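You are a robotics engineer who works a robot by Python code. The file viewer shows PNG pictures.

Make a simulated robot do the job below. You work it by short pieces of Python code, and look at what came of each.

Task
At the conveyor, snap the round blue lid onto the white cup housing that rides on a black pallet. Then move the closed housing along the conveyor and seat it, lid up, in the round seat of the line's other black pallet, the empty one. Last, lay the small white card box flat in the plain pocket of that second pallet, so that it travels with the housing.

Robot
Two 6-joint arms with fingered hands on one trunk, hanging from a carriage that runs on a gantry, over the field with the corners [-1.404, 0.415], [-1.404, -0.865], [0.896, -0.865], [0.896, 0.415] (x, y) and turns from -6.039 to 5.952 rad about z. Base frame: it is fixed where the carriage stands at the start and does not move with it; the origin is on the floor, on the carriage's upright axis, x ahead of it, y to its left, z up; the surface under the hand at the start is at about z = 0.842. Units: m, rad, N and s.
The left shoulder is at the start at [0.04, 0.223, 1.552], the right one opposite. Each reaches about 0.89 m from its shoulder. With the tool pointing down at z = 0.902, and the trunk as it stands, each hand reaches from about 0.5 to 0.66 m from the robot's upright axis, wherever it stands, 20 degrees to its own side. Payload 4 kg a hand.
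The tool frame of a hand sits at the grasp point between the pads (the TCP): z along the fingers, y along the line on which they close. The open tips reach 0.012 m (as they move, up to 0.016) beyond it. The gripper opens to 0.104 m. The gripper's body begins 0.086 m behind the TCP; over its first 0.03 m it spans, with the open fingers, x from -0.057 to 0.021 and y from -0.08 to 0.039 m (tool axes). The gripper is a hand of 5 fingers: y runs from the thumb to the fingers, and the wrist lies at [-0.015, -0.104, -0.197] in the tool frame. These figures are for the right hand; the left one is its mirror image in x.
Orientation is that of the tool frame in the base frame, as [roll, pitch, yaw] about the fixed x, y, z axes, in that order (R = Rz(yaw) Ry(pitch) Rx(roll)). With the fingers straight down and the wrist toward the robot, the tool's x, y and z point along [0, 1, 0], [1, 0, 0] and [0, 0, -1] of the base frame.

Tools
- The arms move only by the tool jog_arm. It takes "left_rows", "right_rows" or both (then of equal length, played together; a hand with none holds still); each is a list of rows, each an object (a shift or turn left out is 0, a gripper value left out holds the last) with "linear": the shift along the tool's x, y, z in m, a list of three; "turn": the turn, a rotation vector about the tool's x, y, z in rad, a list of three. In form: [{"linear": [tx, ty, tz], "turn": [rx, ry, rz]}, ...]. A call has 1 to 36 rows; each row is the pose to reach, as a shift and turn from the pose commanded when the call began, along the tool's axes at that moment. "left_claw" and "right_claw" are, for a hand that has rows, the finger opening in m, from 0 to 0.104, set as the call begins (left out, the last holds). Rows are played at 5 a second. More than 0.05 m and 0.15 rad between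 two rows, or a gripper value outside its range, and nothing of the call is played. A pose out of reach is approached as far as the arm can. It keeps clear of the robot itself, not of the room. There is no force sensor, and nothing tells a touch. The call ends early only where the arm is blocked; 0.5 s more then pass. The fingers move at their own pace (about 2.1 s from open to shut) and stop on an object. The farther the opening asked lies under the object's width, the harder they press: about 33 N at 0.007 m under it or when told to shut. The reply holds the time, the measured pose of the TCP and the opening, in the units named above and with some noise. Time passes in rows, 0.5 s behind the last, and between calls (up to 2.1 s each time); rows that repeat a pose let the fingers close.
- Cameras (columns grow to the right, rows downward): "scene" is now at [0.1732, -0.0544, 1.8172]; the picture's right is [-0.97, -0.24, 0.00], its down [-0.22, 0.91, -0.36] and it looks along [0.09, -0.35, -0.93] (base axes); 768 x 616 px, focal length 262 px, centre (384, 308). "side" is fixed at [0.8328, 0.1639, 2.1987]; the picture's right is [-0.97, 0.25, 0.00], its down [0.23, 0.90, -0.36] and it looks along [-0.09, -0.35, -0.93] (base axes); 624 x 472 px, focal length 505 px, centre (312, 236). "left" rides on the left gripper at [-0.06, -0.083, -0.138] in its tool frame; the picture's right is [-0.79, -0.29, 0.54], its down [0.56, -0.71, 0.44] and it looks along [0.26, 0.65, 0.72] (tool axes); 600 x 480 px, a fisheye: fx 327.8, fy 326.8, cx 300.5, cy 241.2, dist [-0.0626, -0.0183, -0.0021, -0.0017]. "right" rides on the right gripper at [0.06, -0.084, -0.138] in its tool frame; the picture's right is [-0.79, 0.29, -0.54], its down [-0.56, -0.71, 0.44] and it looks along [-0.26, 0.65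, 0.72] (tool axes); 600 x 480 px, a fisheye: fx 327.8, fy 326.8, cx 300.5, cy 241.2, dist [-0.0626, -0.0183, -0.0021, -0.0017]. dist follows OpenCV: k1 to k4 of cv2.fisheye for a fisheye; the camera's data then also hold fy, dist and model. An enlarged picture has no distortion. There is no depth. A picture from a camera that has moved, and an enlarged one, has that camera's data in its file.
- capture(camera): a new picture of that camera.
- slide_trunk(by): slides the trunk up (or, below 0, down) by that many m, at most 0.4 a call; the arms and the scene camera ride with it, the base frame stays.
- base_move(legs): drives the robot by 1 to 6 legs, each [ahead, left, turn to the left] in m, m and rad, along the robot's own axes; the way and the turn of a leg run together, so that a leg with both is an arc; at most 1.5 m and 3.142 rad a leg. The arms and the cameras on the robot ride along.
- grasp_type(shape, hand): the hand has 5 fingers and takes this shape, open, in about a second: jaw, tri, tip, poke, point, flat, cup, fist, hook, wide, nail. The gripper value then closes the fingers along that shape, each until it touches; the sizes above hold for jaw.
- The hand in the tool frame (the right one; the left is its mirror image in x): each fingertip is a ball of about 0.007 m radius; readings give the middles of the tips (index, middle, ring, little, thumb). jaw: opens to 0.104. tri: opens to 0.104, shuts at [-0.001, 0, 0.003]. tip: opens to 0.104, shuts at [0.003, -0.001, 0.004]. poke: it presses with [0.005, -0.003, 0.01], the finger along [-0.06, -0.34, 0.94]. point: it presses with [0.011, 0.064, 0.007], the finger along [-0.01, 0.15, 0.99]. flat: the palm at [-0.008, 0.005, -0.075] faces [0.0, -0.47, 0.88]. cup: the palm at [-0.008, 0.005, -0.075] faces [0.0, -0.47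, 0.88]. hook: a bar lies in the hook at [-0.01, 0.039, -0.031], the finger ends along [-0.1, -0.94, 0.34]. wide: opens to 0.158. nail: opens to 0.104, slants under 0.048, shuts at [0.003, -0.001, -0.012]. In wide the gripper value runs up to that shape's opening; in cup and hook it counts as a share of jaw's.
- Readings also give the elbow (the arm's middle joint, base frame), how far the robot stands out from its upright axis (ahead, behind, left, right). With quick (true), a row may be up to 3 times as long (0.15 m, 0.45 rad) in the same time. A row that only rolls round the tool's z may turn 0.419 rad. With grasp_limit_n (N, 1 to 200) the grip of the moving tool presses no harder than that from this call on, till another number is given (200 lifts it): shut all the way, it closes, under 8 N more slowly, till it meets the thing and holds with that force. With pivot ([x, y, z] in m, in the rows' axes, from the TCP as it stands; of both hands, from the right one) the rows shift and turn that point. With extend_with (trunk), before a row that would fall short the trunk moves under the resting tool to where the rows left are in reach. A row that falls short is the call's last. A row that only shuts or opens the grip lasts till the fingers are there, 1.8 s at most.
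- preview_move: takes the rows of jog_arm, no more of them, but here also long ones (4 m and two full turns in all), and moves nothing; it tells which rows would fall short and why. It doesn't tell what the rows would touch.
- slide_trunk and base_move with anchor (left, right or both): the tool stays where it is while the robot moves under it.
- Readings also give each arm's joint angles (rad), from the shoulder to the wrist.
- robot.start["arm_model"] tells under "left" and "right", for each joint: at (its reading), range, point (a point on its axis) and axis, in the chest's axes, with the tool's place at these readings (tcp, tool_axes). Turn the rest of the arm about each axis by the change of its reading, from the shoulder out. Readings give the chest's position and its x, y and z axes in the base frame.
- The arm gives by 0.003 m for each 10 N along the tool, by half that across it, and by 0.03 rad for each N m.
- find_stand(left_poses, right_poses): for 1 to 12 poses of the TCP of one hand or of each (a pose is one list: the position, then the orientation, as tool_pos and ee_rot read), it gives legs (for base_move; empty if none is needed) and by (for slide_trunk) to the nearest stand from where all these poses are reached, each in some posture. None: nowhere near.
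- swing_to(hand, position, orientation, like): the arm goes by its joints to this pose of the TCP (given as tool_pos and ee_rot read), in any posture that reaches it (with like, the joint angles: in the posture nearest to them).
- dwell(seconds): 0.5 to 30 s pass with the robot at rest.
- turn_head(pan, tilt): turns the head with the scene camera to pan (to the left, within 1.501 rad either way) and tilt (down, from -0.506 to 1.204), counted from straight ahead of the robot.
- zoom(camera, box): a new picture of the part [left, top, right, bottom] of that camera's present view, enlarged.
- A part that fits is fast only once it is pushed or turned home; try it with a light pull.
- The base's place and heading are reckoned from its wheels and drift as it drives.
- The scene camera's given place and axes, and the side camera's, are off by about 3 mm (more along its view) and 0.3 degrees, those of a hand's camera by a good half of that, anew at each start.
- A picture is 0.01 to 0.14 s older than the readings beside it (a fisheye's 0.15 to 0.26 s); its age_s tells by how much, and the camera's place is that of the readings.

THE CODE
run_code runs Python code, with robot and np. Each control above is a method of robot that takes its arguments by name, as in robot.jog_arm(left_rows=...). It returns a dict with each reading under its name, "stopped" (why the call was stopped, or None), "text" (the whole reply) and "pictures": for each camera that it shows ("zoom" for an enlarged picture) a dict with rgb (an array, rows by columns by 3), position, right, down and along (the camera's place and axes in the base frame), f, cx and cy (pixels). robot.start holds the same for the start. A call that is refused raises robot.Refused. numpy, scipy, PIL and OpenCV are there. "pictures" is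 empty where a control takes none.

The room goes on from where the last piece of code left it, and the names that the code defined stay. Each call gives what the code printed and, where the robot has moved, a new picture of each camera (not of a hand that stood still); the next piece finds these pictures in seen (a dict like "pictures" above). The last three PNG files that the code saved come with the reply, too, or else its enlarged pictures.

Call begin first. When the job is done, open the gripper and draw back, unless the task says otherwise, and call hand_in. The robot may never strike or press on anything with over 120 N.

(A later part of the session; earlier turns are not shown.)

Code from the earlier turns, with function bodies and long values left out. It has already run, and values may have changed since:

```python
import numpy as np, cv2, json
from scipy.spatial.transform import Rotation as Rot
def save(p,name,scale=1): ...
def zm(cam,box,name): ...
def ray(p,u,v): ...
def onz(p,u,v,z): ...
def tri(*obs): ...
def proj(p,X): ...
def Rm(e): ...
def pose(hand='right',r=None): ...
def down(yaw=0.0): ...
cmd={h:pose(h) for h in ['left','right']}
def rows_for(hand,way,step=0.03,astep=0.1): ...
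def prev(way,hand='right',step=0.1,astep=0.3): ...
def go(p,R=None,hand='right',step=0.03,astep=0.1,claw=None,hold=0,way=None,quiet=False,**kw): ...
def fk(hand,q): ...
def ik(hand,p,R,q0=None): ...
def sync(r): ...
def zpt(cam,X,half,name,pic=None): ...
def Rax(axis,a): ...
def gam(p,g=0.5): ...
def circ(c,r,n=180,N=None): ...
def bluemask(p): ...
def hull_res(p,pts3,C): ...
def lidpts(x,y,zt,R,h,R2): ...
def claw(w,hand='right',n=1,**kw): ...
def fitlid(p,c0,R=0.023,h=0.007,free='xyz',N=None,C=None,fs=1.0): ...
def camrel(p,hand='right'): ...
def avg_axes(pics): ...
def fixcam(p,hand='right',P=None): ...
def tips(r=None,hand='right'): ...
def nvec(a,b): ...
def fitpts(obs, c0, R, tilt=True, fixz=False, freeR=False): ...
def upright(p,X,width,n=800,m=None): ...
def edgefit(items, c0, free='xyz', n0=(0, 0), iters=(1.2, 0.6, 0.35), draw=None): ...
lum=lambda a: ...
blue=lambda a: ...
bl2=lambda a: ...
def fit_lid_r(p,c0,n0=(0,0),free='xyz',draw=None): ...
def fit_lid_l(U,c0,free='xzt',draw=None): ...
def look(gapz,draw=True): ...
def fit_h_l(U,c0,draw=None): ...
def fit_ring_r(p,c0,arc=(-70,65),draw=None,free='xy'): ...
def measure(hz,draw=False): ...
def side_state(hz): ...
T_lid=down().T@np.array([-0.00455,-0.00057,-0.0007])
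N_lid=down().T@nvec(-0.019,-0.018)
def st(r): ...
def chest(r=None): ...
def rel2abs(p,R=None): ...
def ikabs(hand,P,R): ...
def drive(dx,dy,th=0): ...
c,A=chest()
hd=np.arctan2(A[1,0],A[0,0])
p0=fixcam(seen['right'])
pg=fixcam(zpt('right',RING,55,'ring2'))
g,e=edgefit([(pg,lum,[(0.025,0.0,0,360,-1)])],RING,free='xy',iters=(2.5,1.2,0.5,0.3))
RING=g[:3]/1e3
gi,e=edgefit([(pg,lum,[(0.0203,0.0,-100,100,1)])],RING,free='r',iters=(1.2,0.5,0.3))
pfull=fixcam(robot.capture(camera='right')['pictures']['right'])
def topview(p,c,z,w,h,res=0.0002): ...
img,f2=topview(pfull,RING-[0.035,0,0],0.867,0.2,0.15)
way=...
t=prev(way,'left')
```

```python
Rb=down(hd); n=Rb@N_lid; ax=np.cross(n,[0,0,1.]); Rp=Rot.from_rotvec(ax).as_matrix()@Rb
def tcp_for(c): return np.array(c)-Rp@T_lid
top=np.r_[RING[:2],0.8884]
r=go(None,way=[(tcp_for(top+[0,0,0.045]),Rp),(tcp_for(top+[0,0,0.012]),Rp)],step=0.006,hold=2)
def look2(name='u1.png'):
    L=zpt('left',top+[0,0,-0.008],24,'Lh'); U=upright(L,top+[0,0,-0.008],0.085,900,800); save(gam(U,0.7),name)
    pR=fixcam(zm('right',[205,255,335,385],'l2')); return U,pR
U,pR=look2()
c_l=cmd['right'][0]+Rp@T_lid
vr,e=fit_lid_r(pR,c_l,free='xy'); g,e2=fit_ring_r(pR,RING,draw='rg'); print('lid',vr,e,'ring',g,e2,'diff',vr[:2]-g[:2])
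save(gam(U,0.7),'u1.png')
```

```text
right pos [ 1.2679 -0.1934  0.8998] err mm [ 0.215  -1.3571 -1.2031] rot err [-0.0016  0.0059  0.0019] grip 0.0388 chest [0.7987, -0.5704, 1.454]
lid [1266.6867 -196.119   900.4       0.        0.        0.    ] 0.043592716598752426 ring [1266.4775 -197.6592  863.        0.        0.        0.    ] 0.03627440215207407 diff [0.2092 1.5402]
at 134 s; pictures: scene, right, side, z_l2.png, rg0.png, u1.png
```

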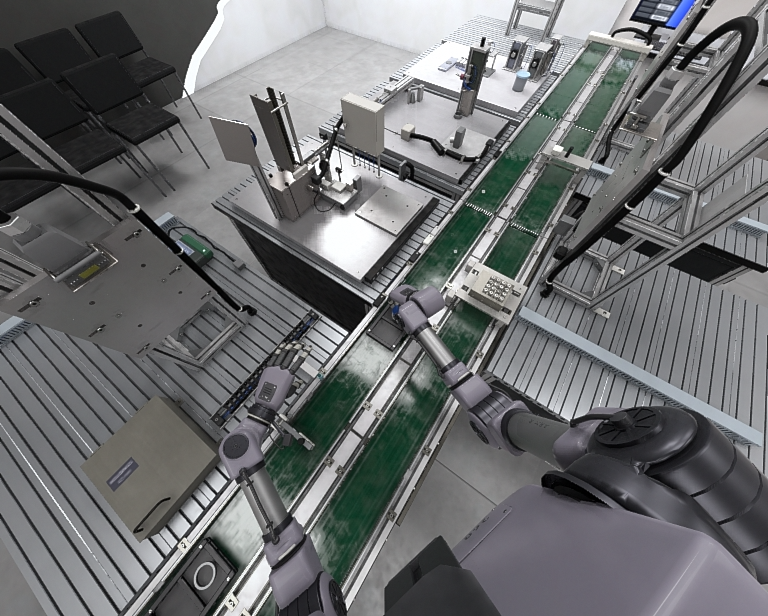

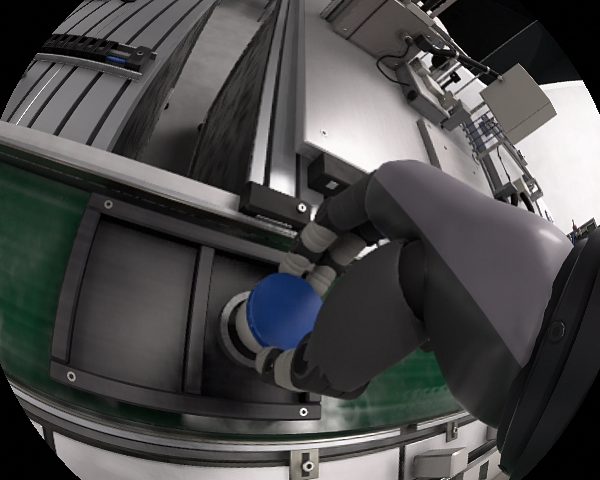

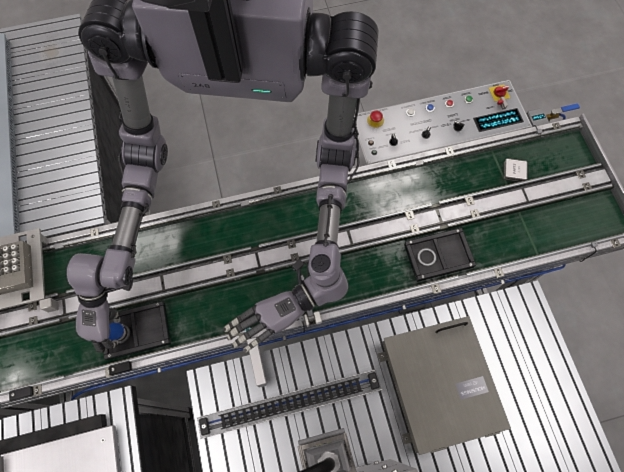

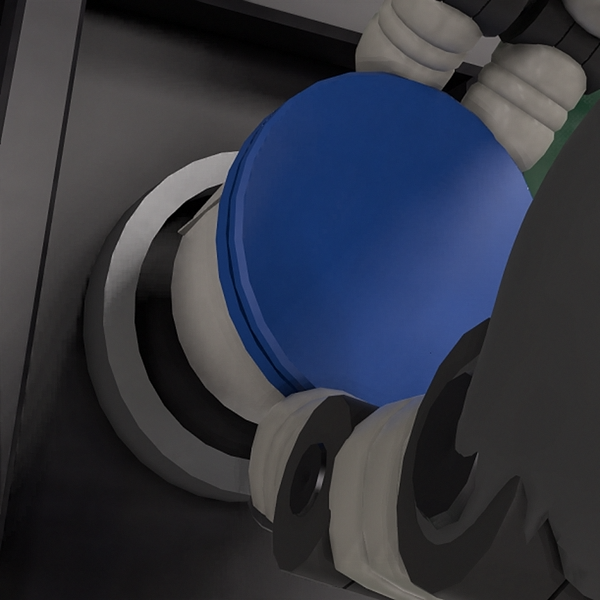

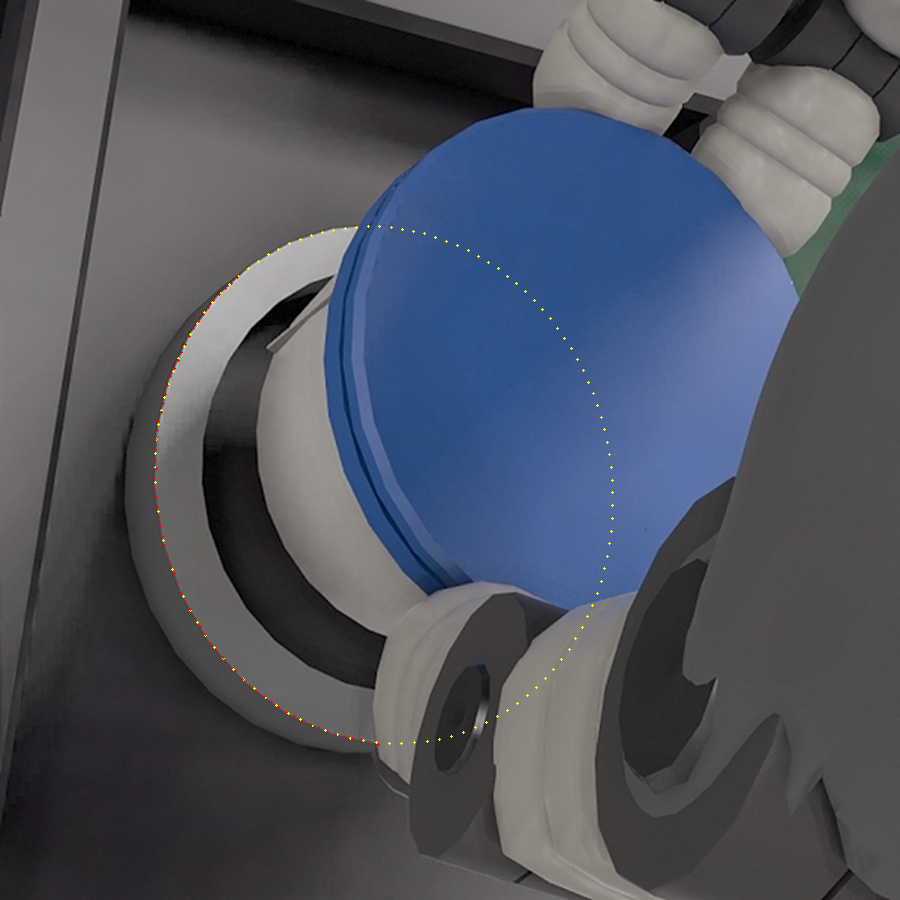

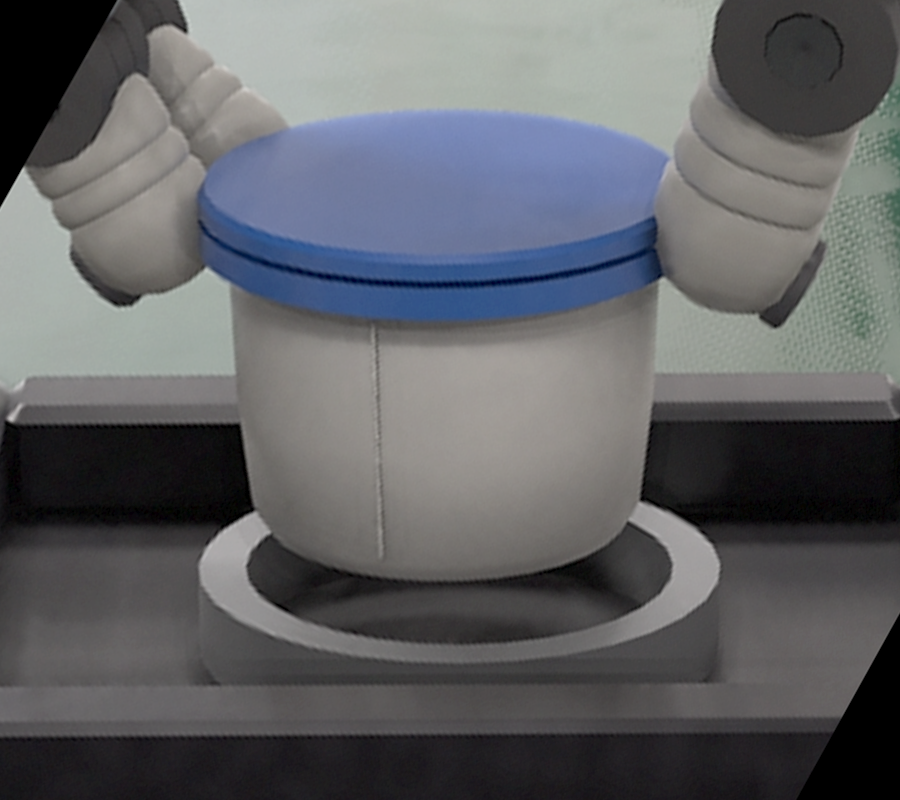

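```python
top=top+[-0.0002,-0.0013,0]
r=go(None,way=[(tcp_for(top+[0,0,0.010]),Rp),(tcp_for(top+[0,0,0.003]),Rp)],step=0.002,hold=2)
U,pR=look2()
def seat_state(U,pR,hz):
    c_l=cmd['right'][0]+Rp@T_lid
    vr,e=fit_lid_r(pR,c_l,free='xy'); g,e2=fit_ring_r(pR,RING); print('right: lid-ring',vr[:2]-g[:2],e,e2)
    # side view: ring centre from its left and right ends, then the lid
    best=None
    g,e1=edgefit([(U,lum,[(0.02495,0.0,-110,110,-1)])],RING+dL,free='yz',iters=(3,1.5,0.6,0.3))
    vl,e2=edgefit([(U,lum,[(0.023,0.0026,-70,50,0)]),(U,bl2,[(0.023,0.006,-70,50,-1),(0.0224,0.0,150,215,-1)])],g[:3]/1e3+[0,0,0.0254+hz],free='yzt',iters=(2,1,0.5,0.3),draw='sl')
    print('left: ring',g[:3],'dy %.2f height above seated %.2f tilt'%(vl[1]-g[1],vl[2]-g[2]-25.4),vl[3:5],e1,e2)
dL=np.zeros(3)
seat_state(U,pR,0.003); save(gam(U,0.7),'u1.png')
```

```text
right pos [ 1.2681 -0.193   0.8913] err mm [ 0.615   0.3429 -0.7031] rot err [-0.0016  0.0059  0.0019] grip 0.0388 chest [0.7988, -0.5704, 1.454]
right: lid-ring [-0.6714  0.2453] 0.045869213825875284 0.04715097172504984
left: ring [1266.6277 -197.1973  863.9496] dy -0.01 height above seated 3.47 tilt [-1.1003  0.7742] 0.037153864370856576 0.02953900547108838
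at 136 s; pictures: scene, right, side, sl0.png, sl1.png, u1.png
```

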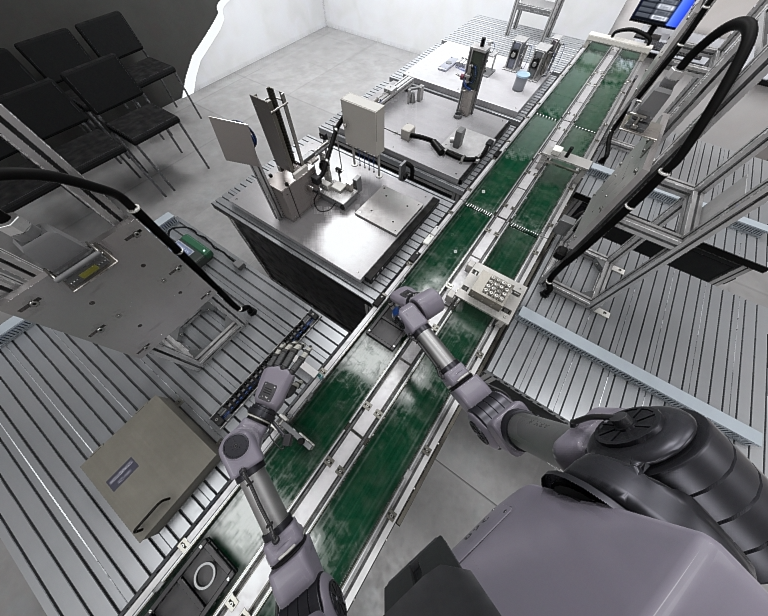

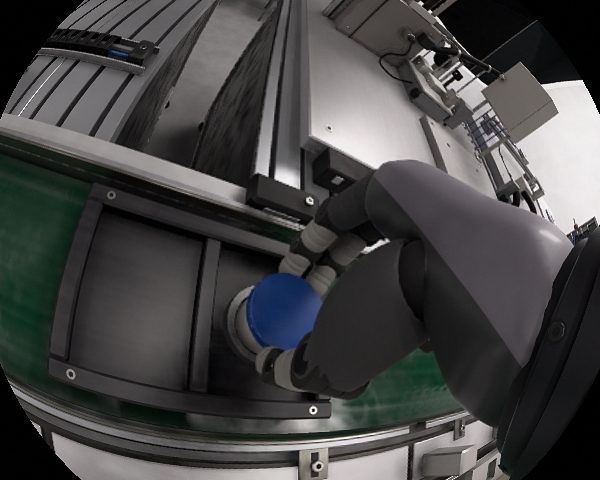

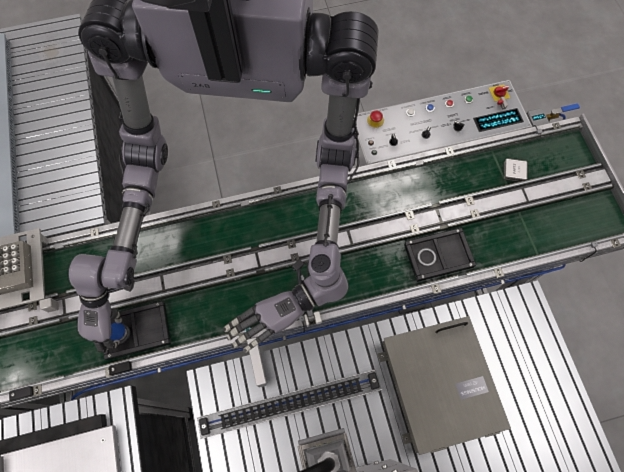

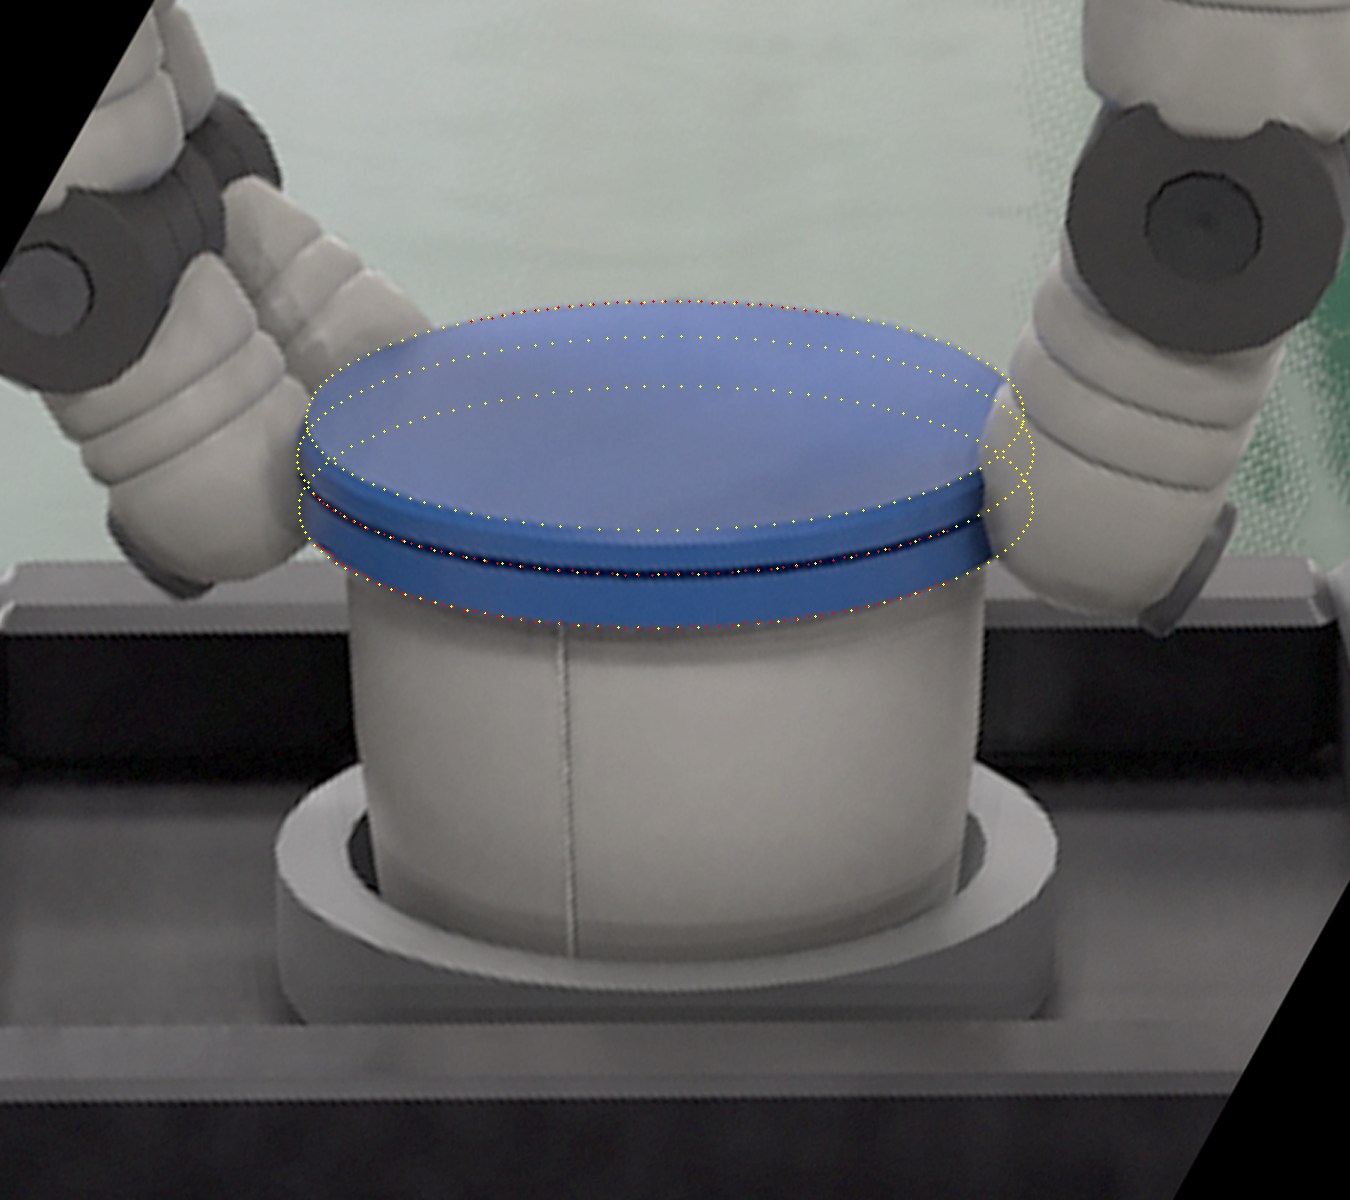

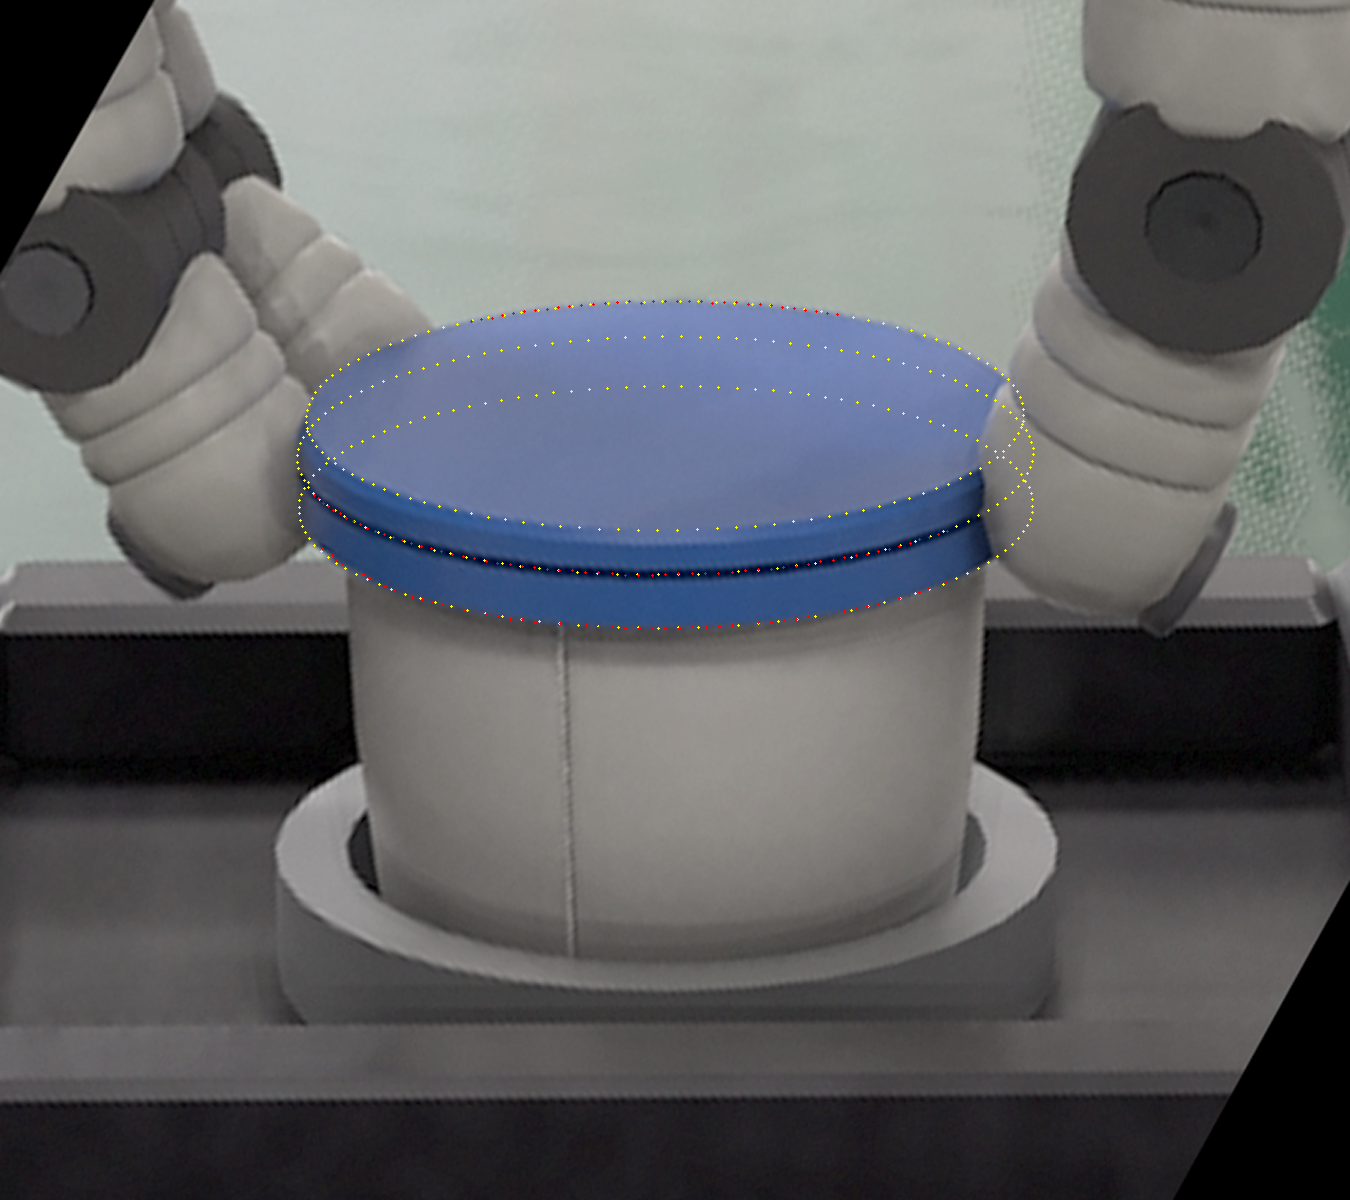

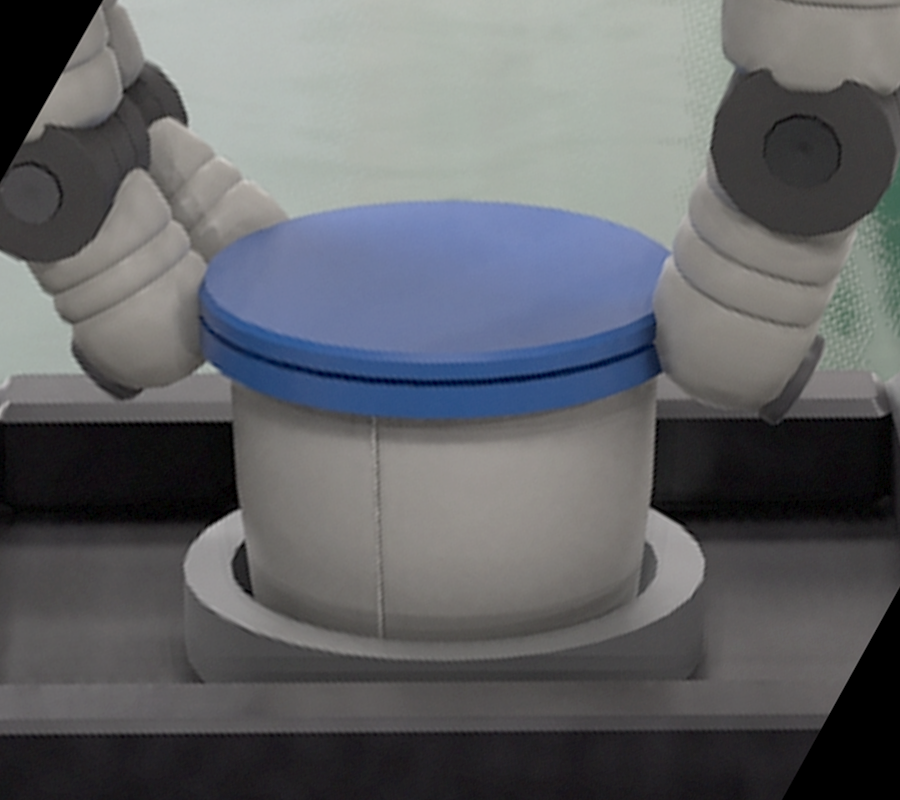

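```python
dL=np.array([0,-0.0007,0.001])
r=go(tcp_for(top+[0.0002,0,-0.001]),Rp,step=0.001,hold=2); U,pR=look2(); seat_state(U,pR,0.0)
r=claw(0.046,n=3); r=claw(0.062,n=3); print(r['right_grip_width']); U,pR=look2(); 
r=go(tcp_for(top+[0,0,0.06]),Rp,step=0.008,hold=1); U,pR=look2()
g,e1=edgefit([(U,lum,[(0.02495,0.0,-110,110,-1)])],RING+dL,free='yz',iters=(3,1.5,0.6,0.3))
vl,e2=fit_lid_l(U,g[:3]/1e3+[0,0,0.0254],free='yzt'); print('dy',vl[1]-g[1],'lid top over ring',vl[2]-g[2],'tilt',vl[3:5],e1,e2)
save(gam(U,0.7),'u1.png')
```

```text
right pos [ 1.2686 -0.1937  0.8873] err mm [ 0.915  -0.3571 -0.7031] rot err [-0.0016  0.0059  0.0019] grip 0.0388 chest [0.7987, -0.5704, 1.454]
right: lid-ring [0.5547 0.3533] 0.042704955221288754 0.04625166769568838
left: ring [1266.6277 -197.2364  863.6818] dy 0.03 height above seated 0.17 tilt [-0.1757  0.489 ] 0.03537899121779677 0.02639895905394731
0.0614
right pos [ 1.2676 -0.1933  0.9479] err mm [ 0.115   0.0429 -1.1031] rot err [-0.0016  0.0059  0.0009] grip 0.0614 chest [0.7987, -0.5704, 1.454]
dy 0.75018748313488 lid top over ring 25.62120957085267 tilt [0.0132 0.4516] 0.03680685573900651 0.02894729823249485
at 142 s; pictures: scene, right, side, z_Lh.png, z_l2.png, u1.png
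```

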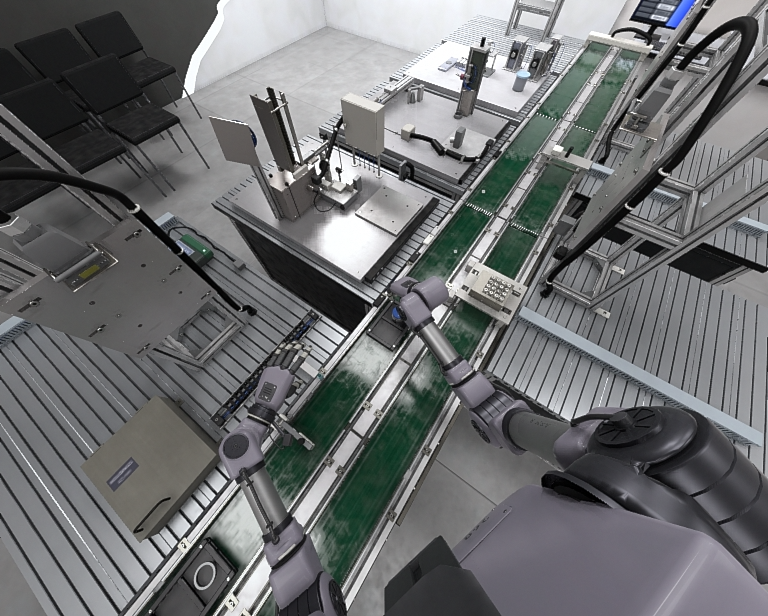

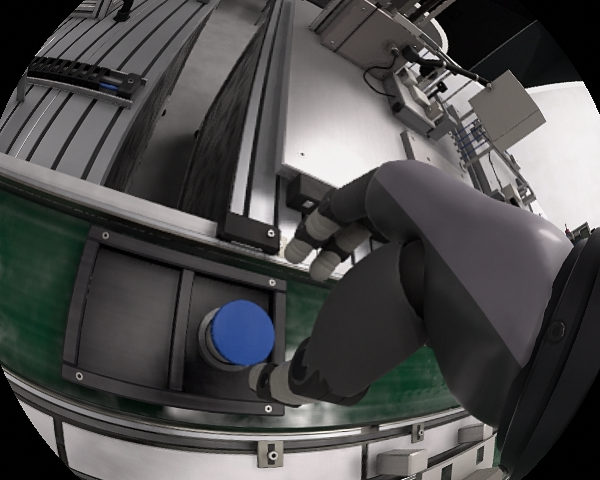

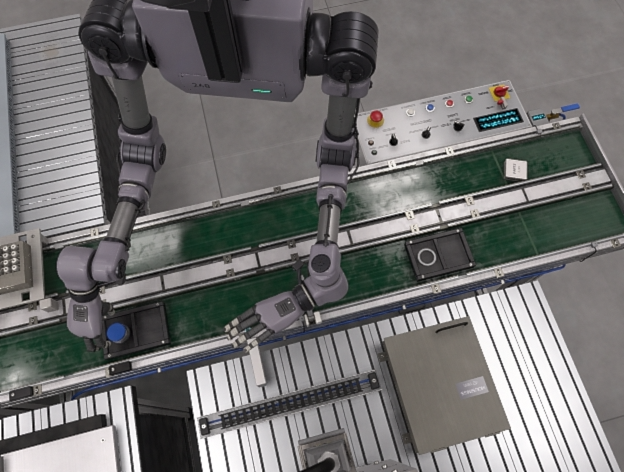

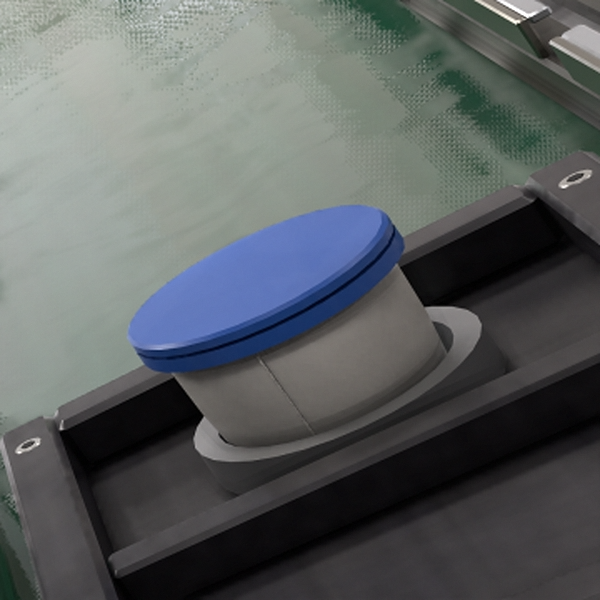

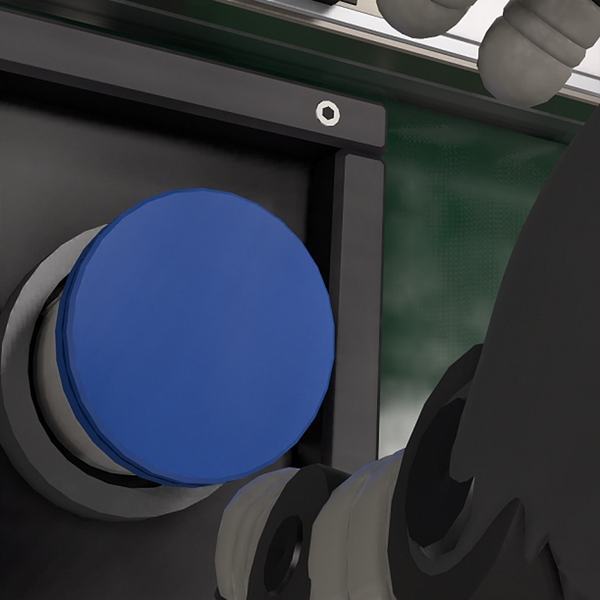

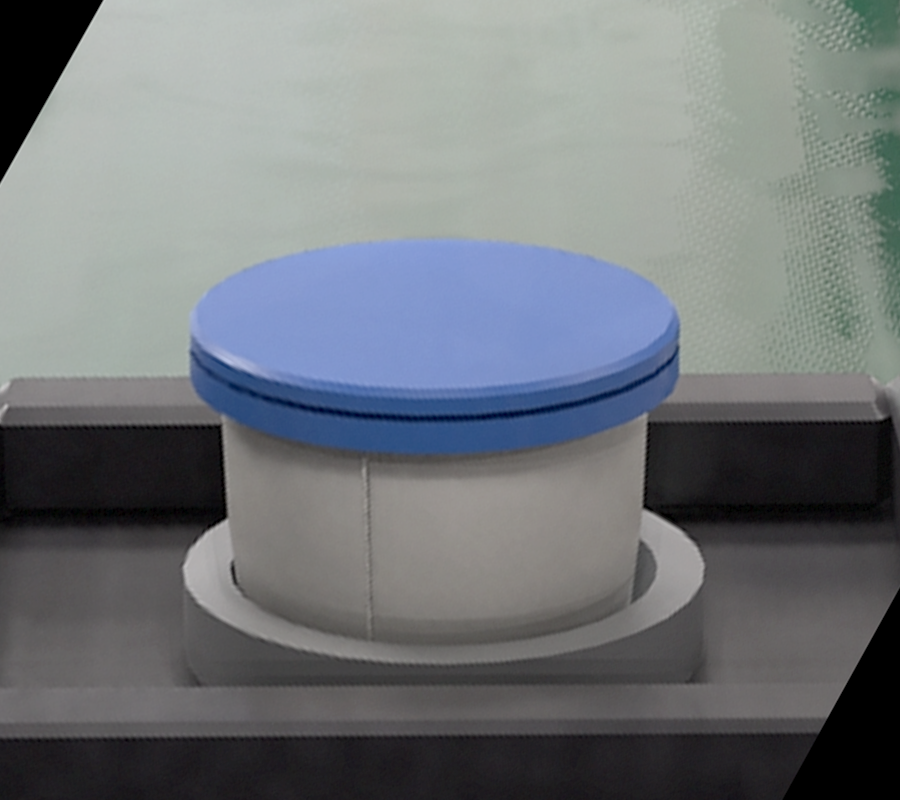

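```python
r=go(*rel2abs((0.50,-0.288,1.01),down()),step=0.02)
r=go(None,way=[rel2abs((0.45,0.18,1.09),Rax([0,0,1],-0.5)@Rax([0,1,0],-0.4)@down()),rel2abs((0.40,0.26,1.12),down())],hand='left')
r=drive(-1.17,-0.18)
```

```text
right pos [ 1.2451 -0.2042  1.0086] err mm [ 1.0946 -0.8332 -1.3712] rot err [-0.0027  0.003  -0.0018] grip 0.0614 chest [0.7987, -0.5704, 1.454]
left pos [ 0.6978 -0.1047  1.1204] err mm [ 2.098 -0.106  0.4  ] rot err [-0.0016 -0.0026  0.0012] grip 0.1036 chest [0.7986, -0.5703, 1.454]
None base [-0.3739, -0.7605, 1.214] chest [-0.3726, -0.7567, 1.4543] [0.3445, 0.9388, 0.0002] R [0.0705, -0.3862, 1.0089] [-3.138, -0.002, 2.788] 0.0614 L [-0.4782, -0.2931, 1.1202]
at 153 s; pictures: scene, right, left, side
```

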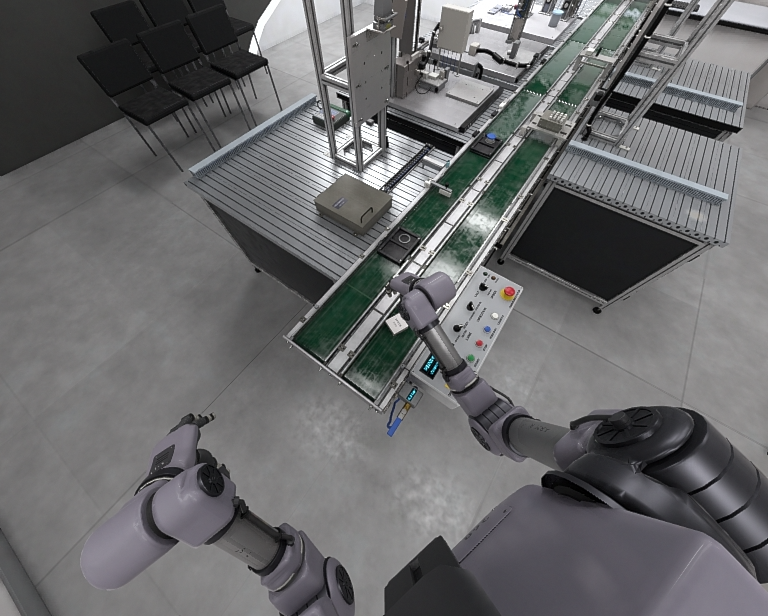

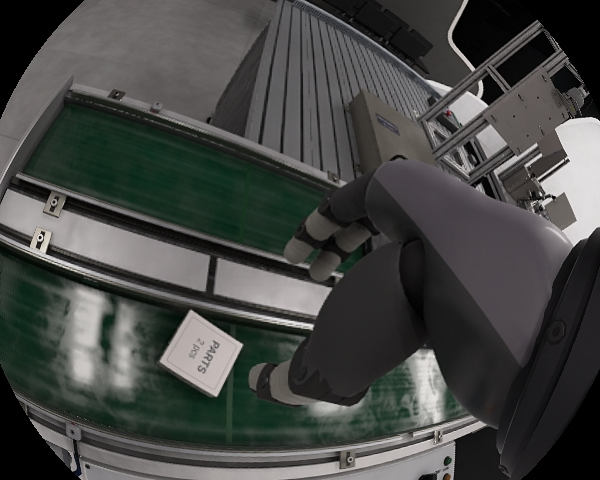

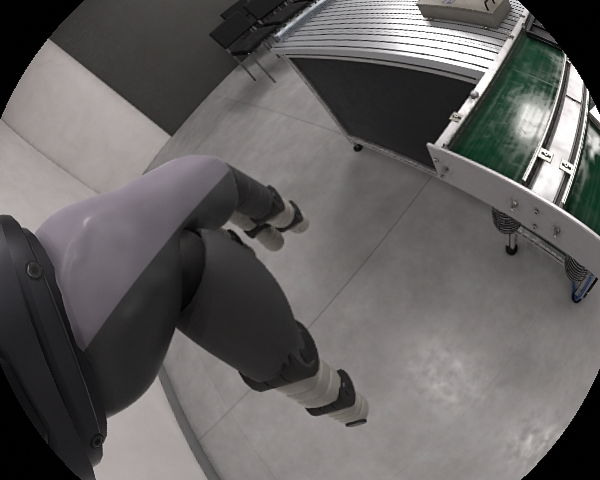

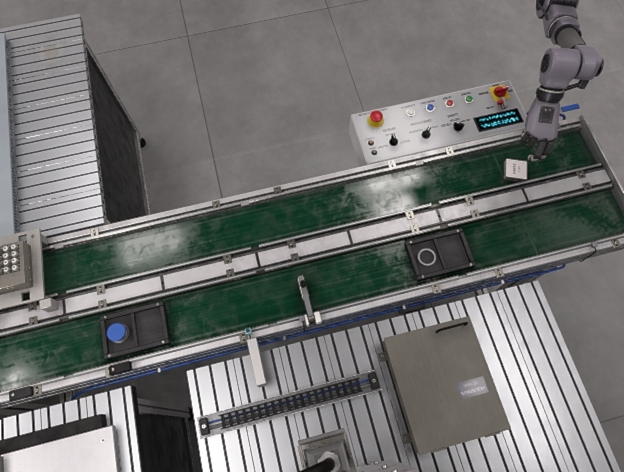

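```python
c,A=chest(); hd=np.arctan2(A[1,0],A[0,0]); print(hd)
cmd['right']=(cmd['right'][0],down(hd)); cmd['left']=(cmd['left'][0],down(hd))
BOX=np.array([0.063,-0.393,0.866])
b1=fixcam(zpt('right',BOX,65,'b1'))
r=go((0.105,-0.42,0.94),down(hd),step=0.015,hold=2)
b2=fixcam(zpt('right',BOX,85,'b2'))
```

```text
1.2190949098918191
right pos [ 0.105  -0.4206  0.9406] err mm [ 0.  -0.6  0.6] rot err [-0.0023  0.0041 -0.0019] grip 0.0614 chest [-0.3729, -0.7568, 1.4543]
at 154 s; pictures: scene, right, side, z_b1.png, z_b2.png
```

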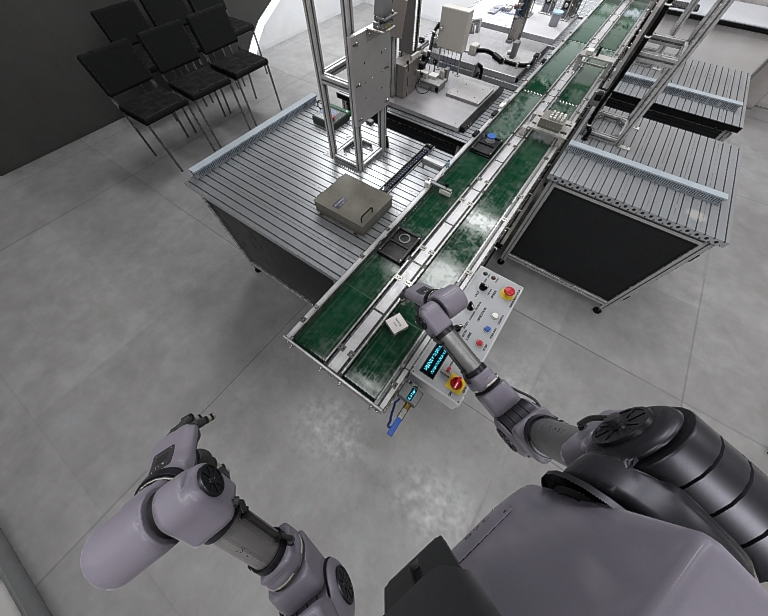

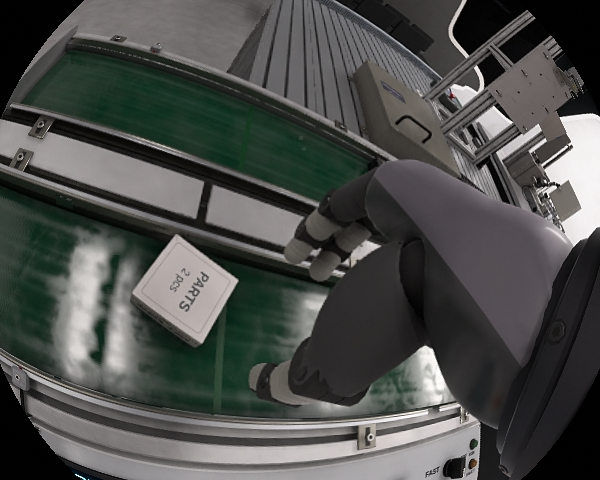

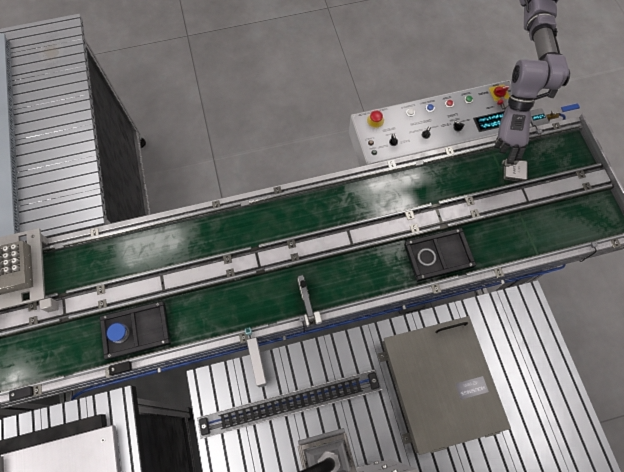

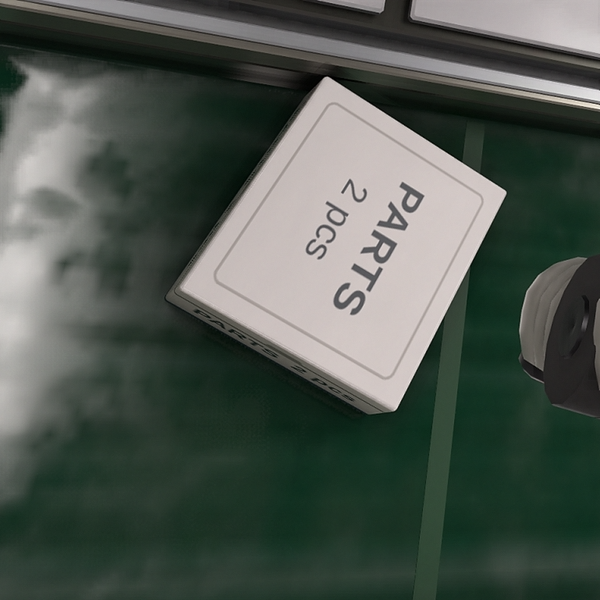

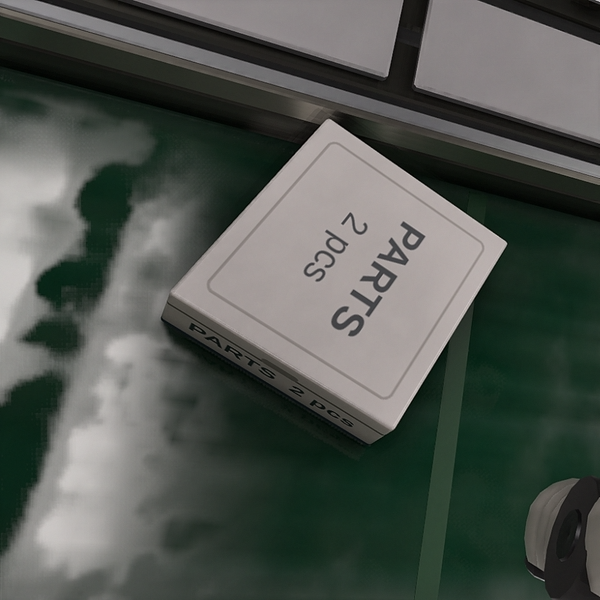

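```python
c1=[(327,75),(507,191),(396,409),(176,289)]; c2=[(328,118),(508,243),(394,428),(169,292)]
cs=[]
for a,b in zip(c1,c2):
    X,e=tri((b1,*a),(b2,*b)); cs.append(X); print(X,e)
zt=np.mean([x[2] for x in cs]); cs=np.array([onz(b2,*b,zt) for b in c2]); print(cs)
ed=np.roll(cs,-1,0)-cs; print(np.linalg.norm(ed,axis=1),np.degrees(np.arctan2(ed[:,1],ed[:,0])))
print('bottom',tri((b1,369,414),(b2,371,445)),tri((b1,165,298),(b2,161,319)))
print('plate corners',tri((b1,383,13),(b2,387,77)),tri((b1,410,19),(b2,414,87)))
for z in [0.855,0.86]: print('rail inner edge',onz(b1,450,82,z),onz(b2,450,138,z),onz(b1,100,20,z),onz(b2,100,47,z))
```

```text
[ 0.048  -0.3534  0.8648] [0.9, 0.9]
[ 0.1035 -0.3764  0.8633] [0.7, 0.7]
[ 0.079  -0.4315  0.8653] [0.7, 0.7]
[ 0.0237 -0.4088  0.8663] [0.5, 0.5]
[[ 0.0471 -0.3539  0.8649]
 [ 0.1022 -0.3774  0.8649]
 [ 0.0784 -0.4317  0.8649]
 [ 0.0233 -0.4086  0.8649]]
[0.0599 0.0594 0.0598 0.0597] [ -23.1131 -113.6618  157.2249   66.4545]
bottom (array([ 0.0796, -0.4317,  0.8435]), [0.5, 0.5]) (array([ 0.0245, -0.4083,  0.8444]), [0.8, 0.8])
plate corners (array([ 0.0622, -0.33  ,  0.8574]), [0.8, 0.8]) (array([ 0.0709, -0.3293,  0.8556]), [0.7, 0.7])
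rail inner edge [ 0.0865 -0.3455  0.855 ] [ 0.0838 -0.3431  0.855 ] [-0.0071 -0.346   0.855 ] [-0.0084 -0.3463  0.855 ]
rail inner edge [ 0.0848 -0.3471  0.86  ] [ 0.0823 -0.3462  0.86  ] [-0.0073 -0.3476  0.86  ] [-0.0078 -0.3493  0.86  ]
at 154 s; pictures: none, as the robot has not moved
```

```python
BC=cs.mean(0); yb=np.radians(-23.3); print(BC)
for z in [0.95,0.863]:
    q,e,pts=ikabs('right',np.r_[BC[:2],z],down(yb)); print(q.round(2),round(e,4),pts[[3,5]])
print(prev([(np.r_[BC[:2],0.95],down(0.4)),(np.r_[BC[:2],0.95],down(yb)),(np.r_[BC[:2],0.863],down(yb))]))
```

```text
[ 0.0627 -0.3929  0.8649]
[ 0.31 -0.2   0.    1.25 -0.83 -1.63  1.67] 0.0 [[-0.1693 -0.649   1.1423]
 [-0.0392 -0.3654  1.1472]]
[ 0.34 -0.17  0.    0.92 -0.81 -1.43  1.88] 0.0 [[-0.1549 -0.6428  1.1447]
 [-0.0392 -0.3654  1.0602]]
right hand would fall short: row 5, 6, 7 (row 5: the arm would meet the robot's body; short by 0.0 m and 0.157 rad; another posture of the arm reaches the last pose; with extend_with the robot looks for a place from which the rows are in reach)
right fingertips at the last pose, as now bent (base frame): [[0.101, -0.401, 0.859], [0.093, -0.418, 0.859], [0.046, -0.415, 0.918], [0.038, -0.429, 0.925], [0.027, -0.379, 0.86]]
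at 154 s; pictures: scene, side
```

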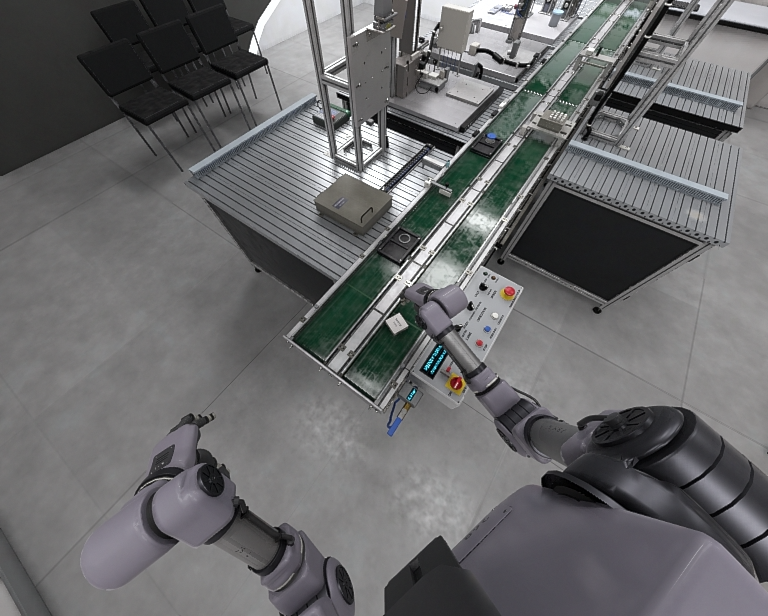

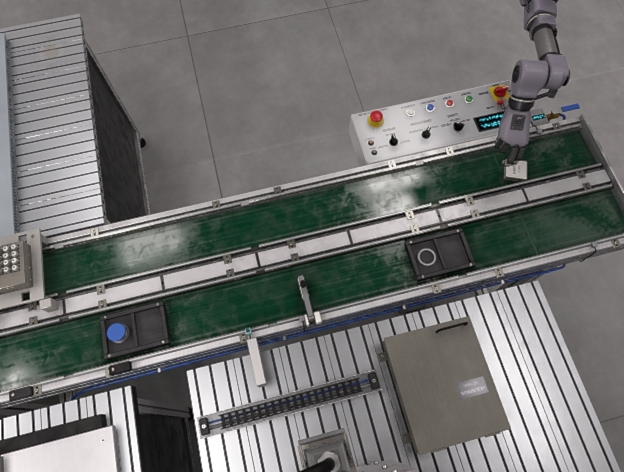

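```python
r=go(*rel2abs((0.50,-0.30,0.98),down()),step=0.02)
th=-1.07
r=robot.base_move(legs=[[-0.30*th,-0.5*th,th]]); sync(r); st(r)
c,A=chest(); hd=np.arctan2(A[1,0],A[0,0]); print(hd)
cmd['right']=(cmd['right'][0],down(hd)); cmd['left']=(cmd['left'][0],down(hd))
t=prev([(np.r_[BC[:2],0.94],down(yb)),(np.r_[BC[:2],0.863],down(yb))]); print(t)
if 'every row' in t:
    r=go(np.r_[BC[:2],0.95],down(yb),claw=0.078,hold=3); print(tips())
    b3=fixcam(zpt('right',BC,80,'b3'))
```

```text
right pos [ 0.0801 -0.3914  0.9805] err mm [-0.89  -0.552  0.48 ] rot err [-0.0028  0.0031 -0.0019] grip 0.0614 chest [-0.3728, -0.7569, 1.4543]
None base [-0.4565, -0.1703, 0.16] chest [-0.46, -0.1703, 1.4543] [0.9873, 0.1586, -0.0002] R [0.0823, -0.3886, 0.98] [-3.138, -0.002, 1.731] 0.0614 L [-0.1054, 0.1486, 1.1195]
0.15927935115261377
every row is in reach
right fingertips at the last pose, as now bent (base frame): [[0.1, -0.398, 0.859], [0.093, -0.416, 0.859], [0.045, -0.413, 0.918], [0.037, -0.426, 0.925], [0.026, -0.376, 0.86]]
right pos [ 0.0615 -0.3902  0.9509] err mm [-1.2334  2.704   0.9   ] rot err [0.0042 0.0021 0.0019] grip 0.0778 chest [-0.4596, -0.1698, 1.4543]
[[9.5, 45.5, 4.2], [-9.7, 46.1, 3.7], [-0.1, -46.7, 2.5]]
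at 161 s; pictures: scene, right, left, side, z_b3.png
```

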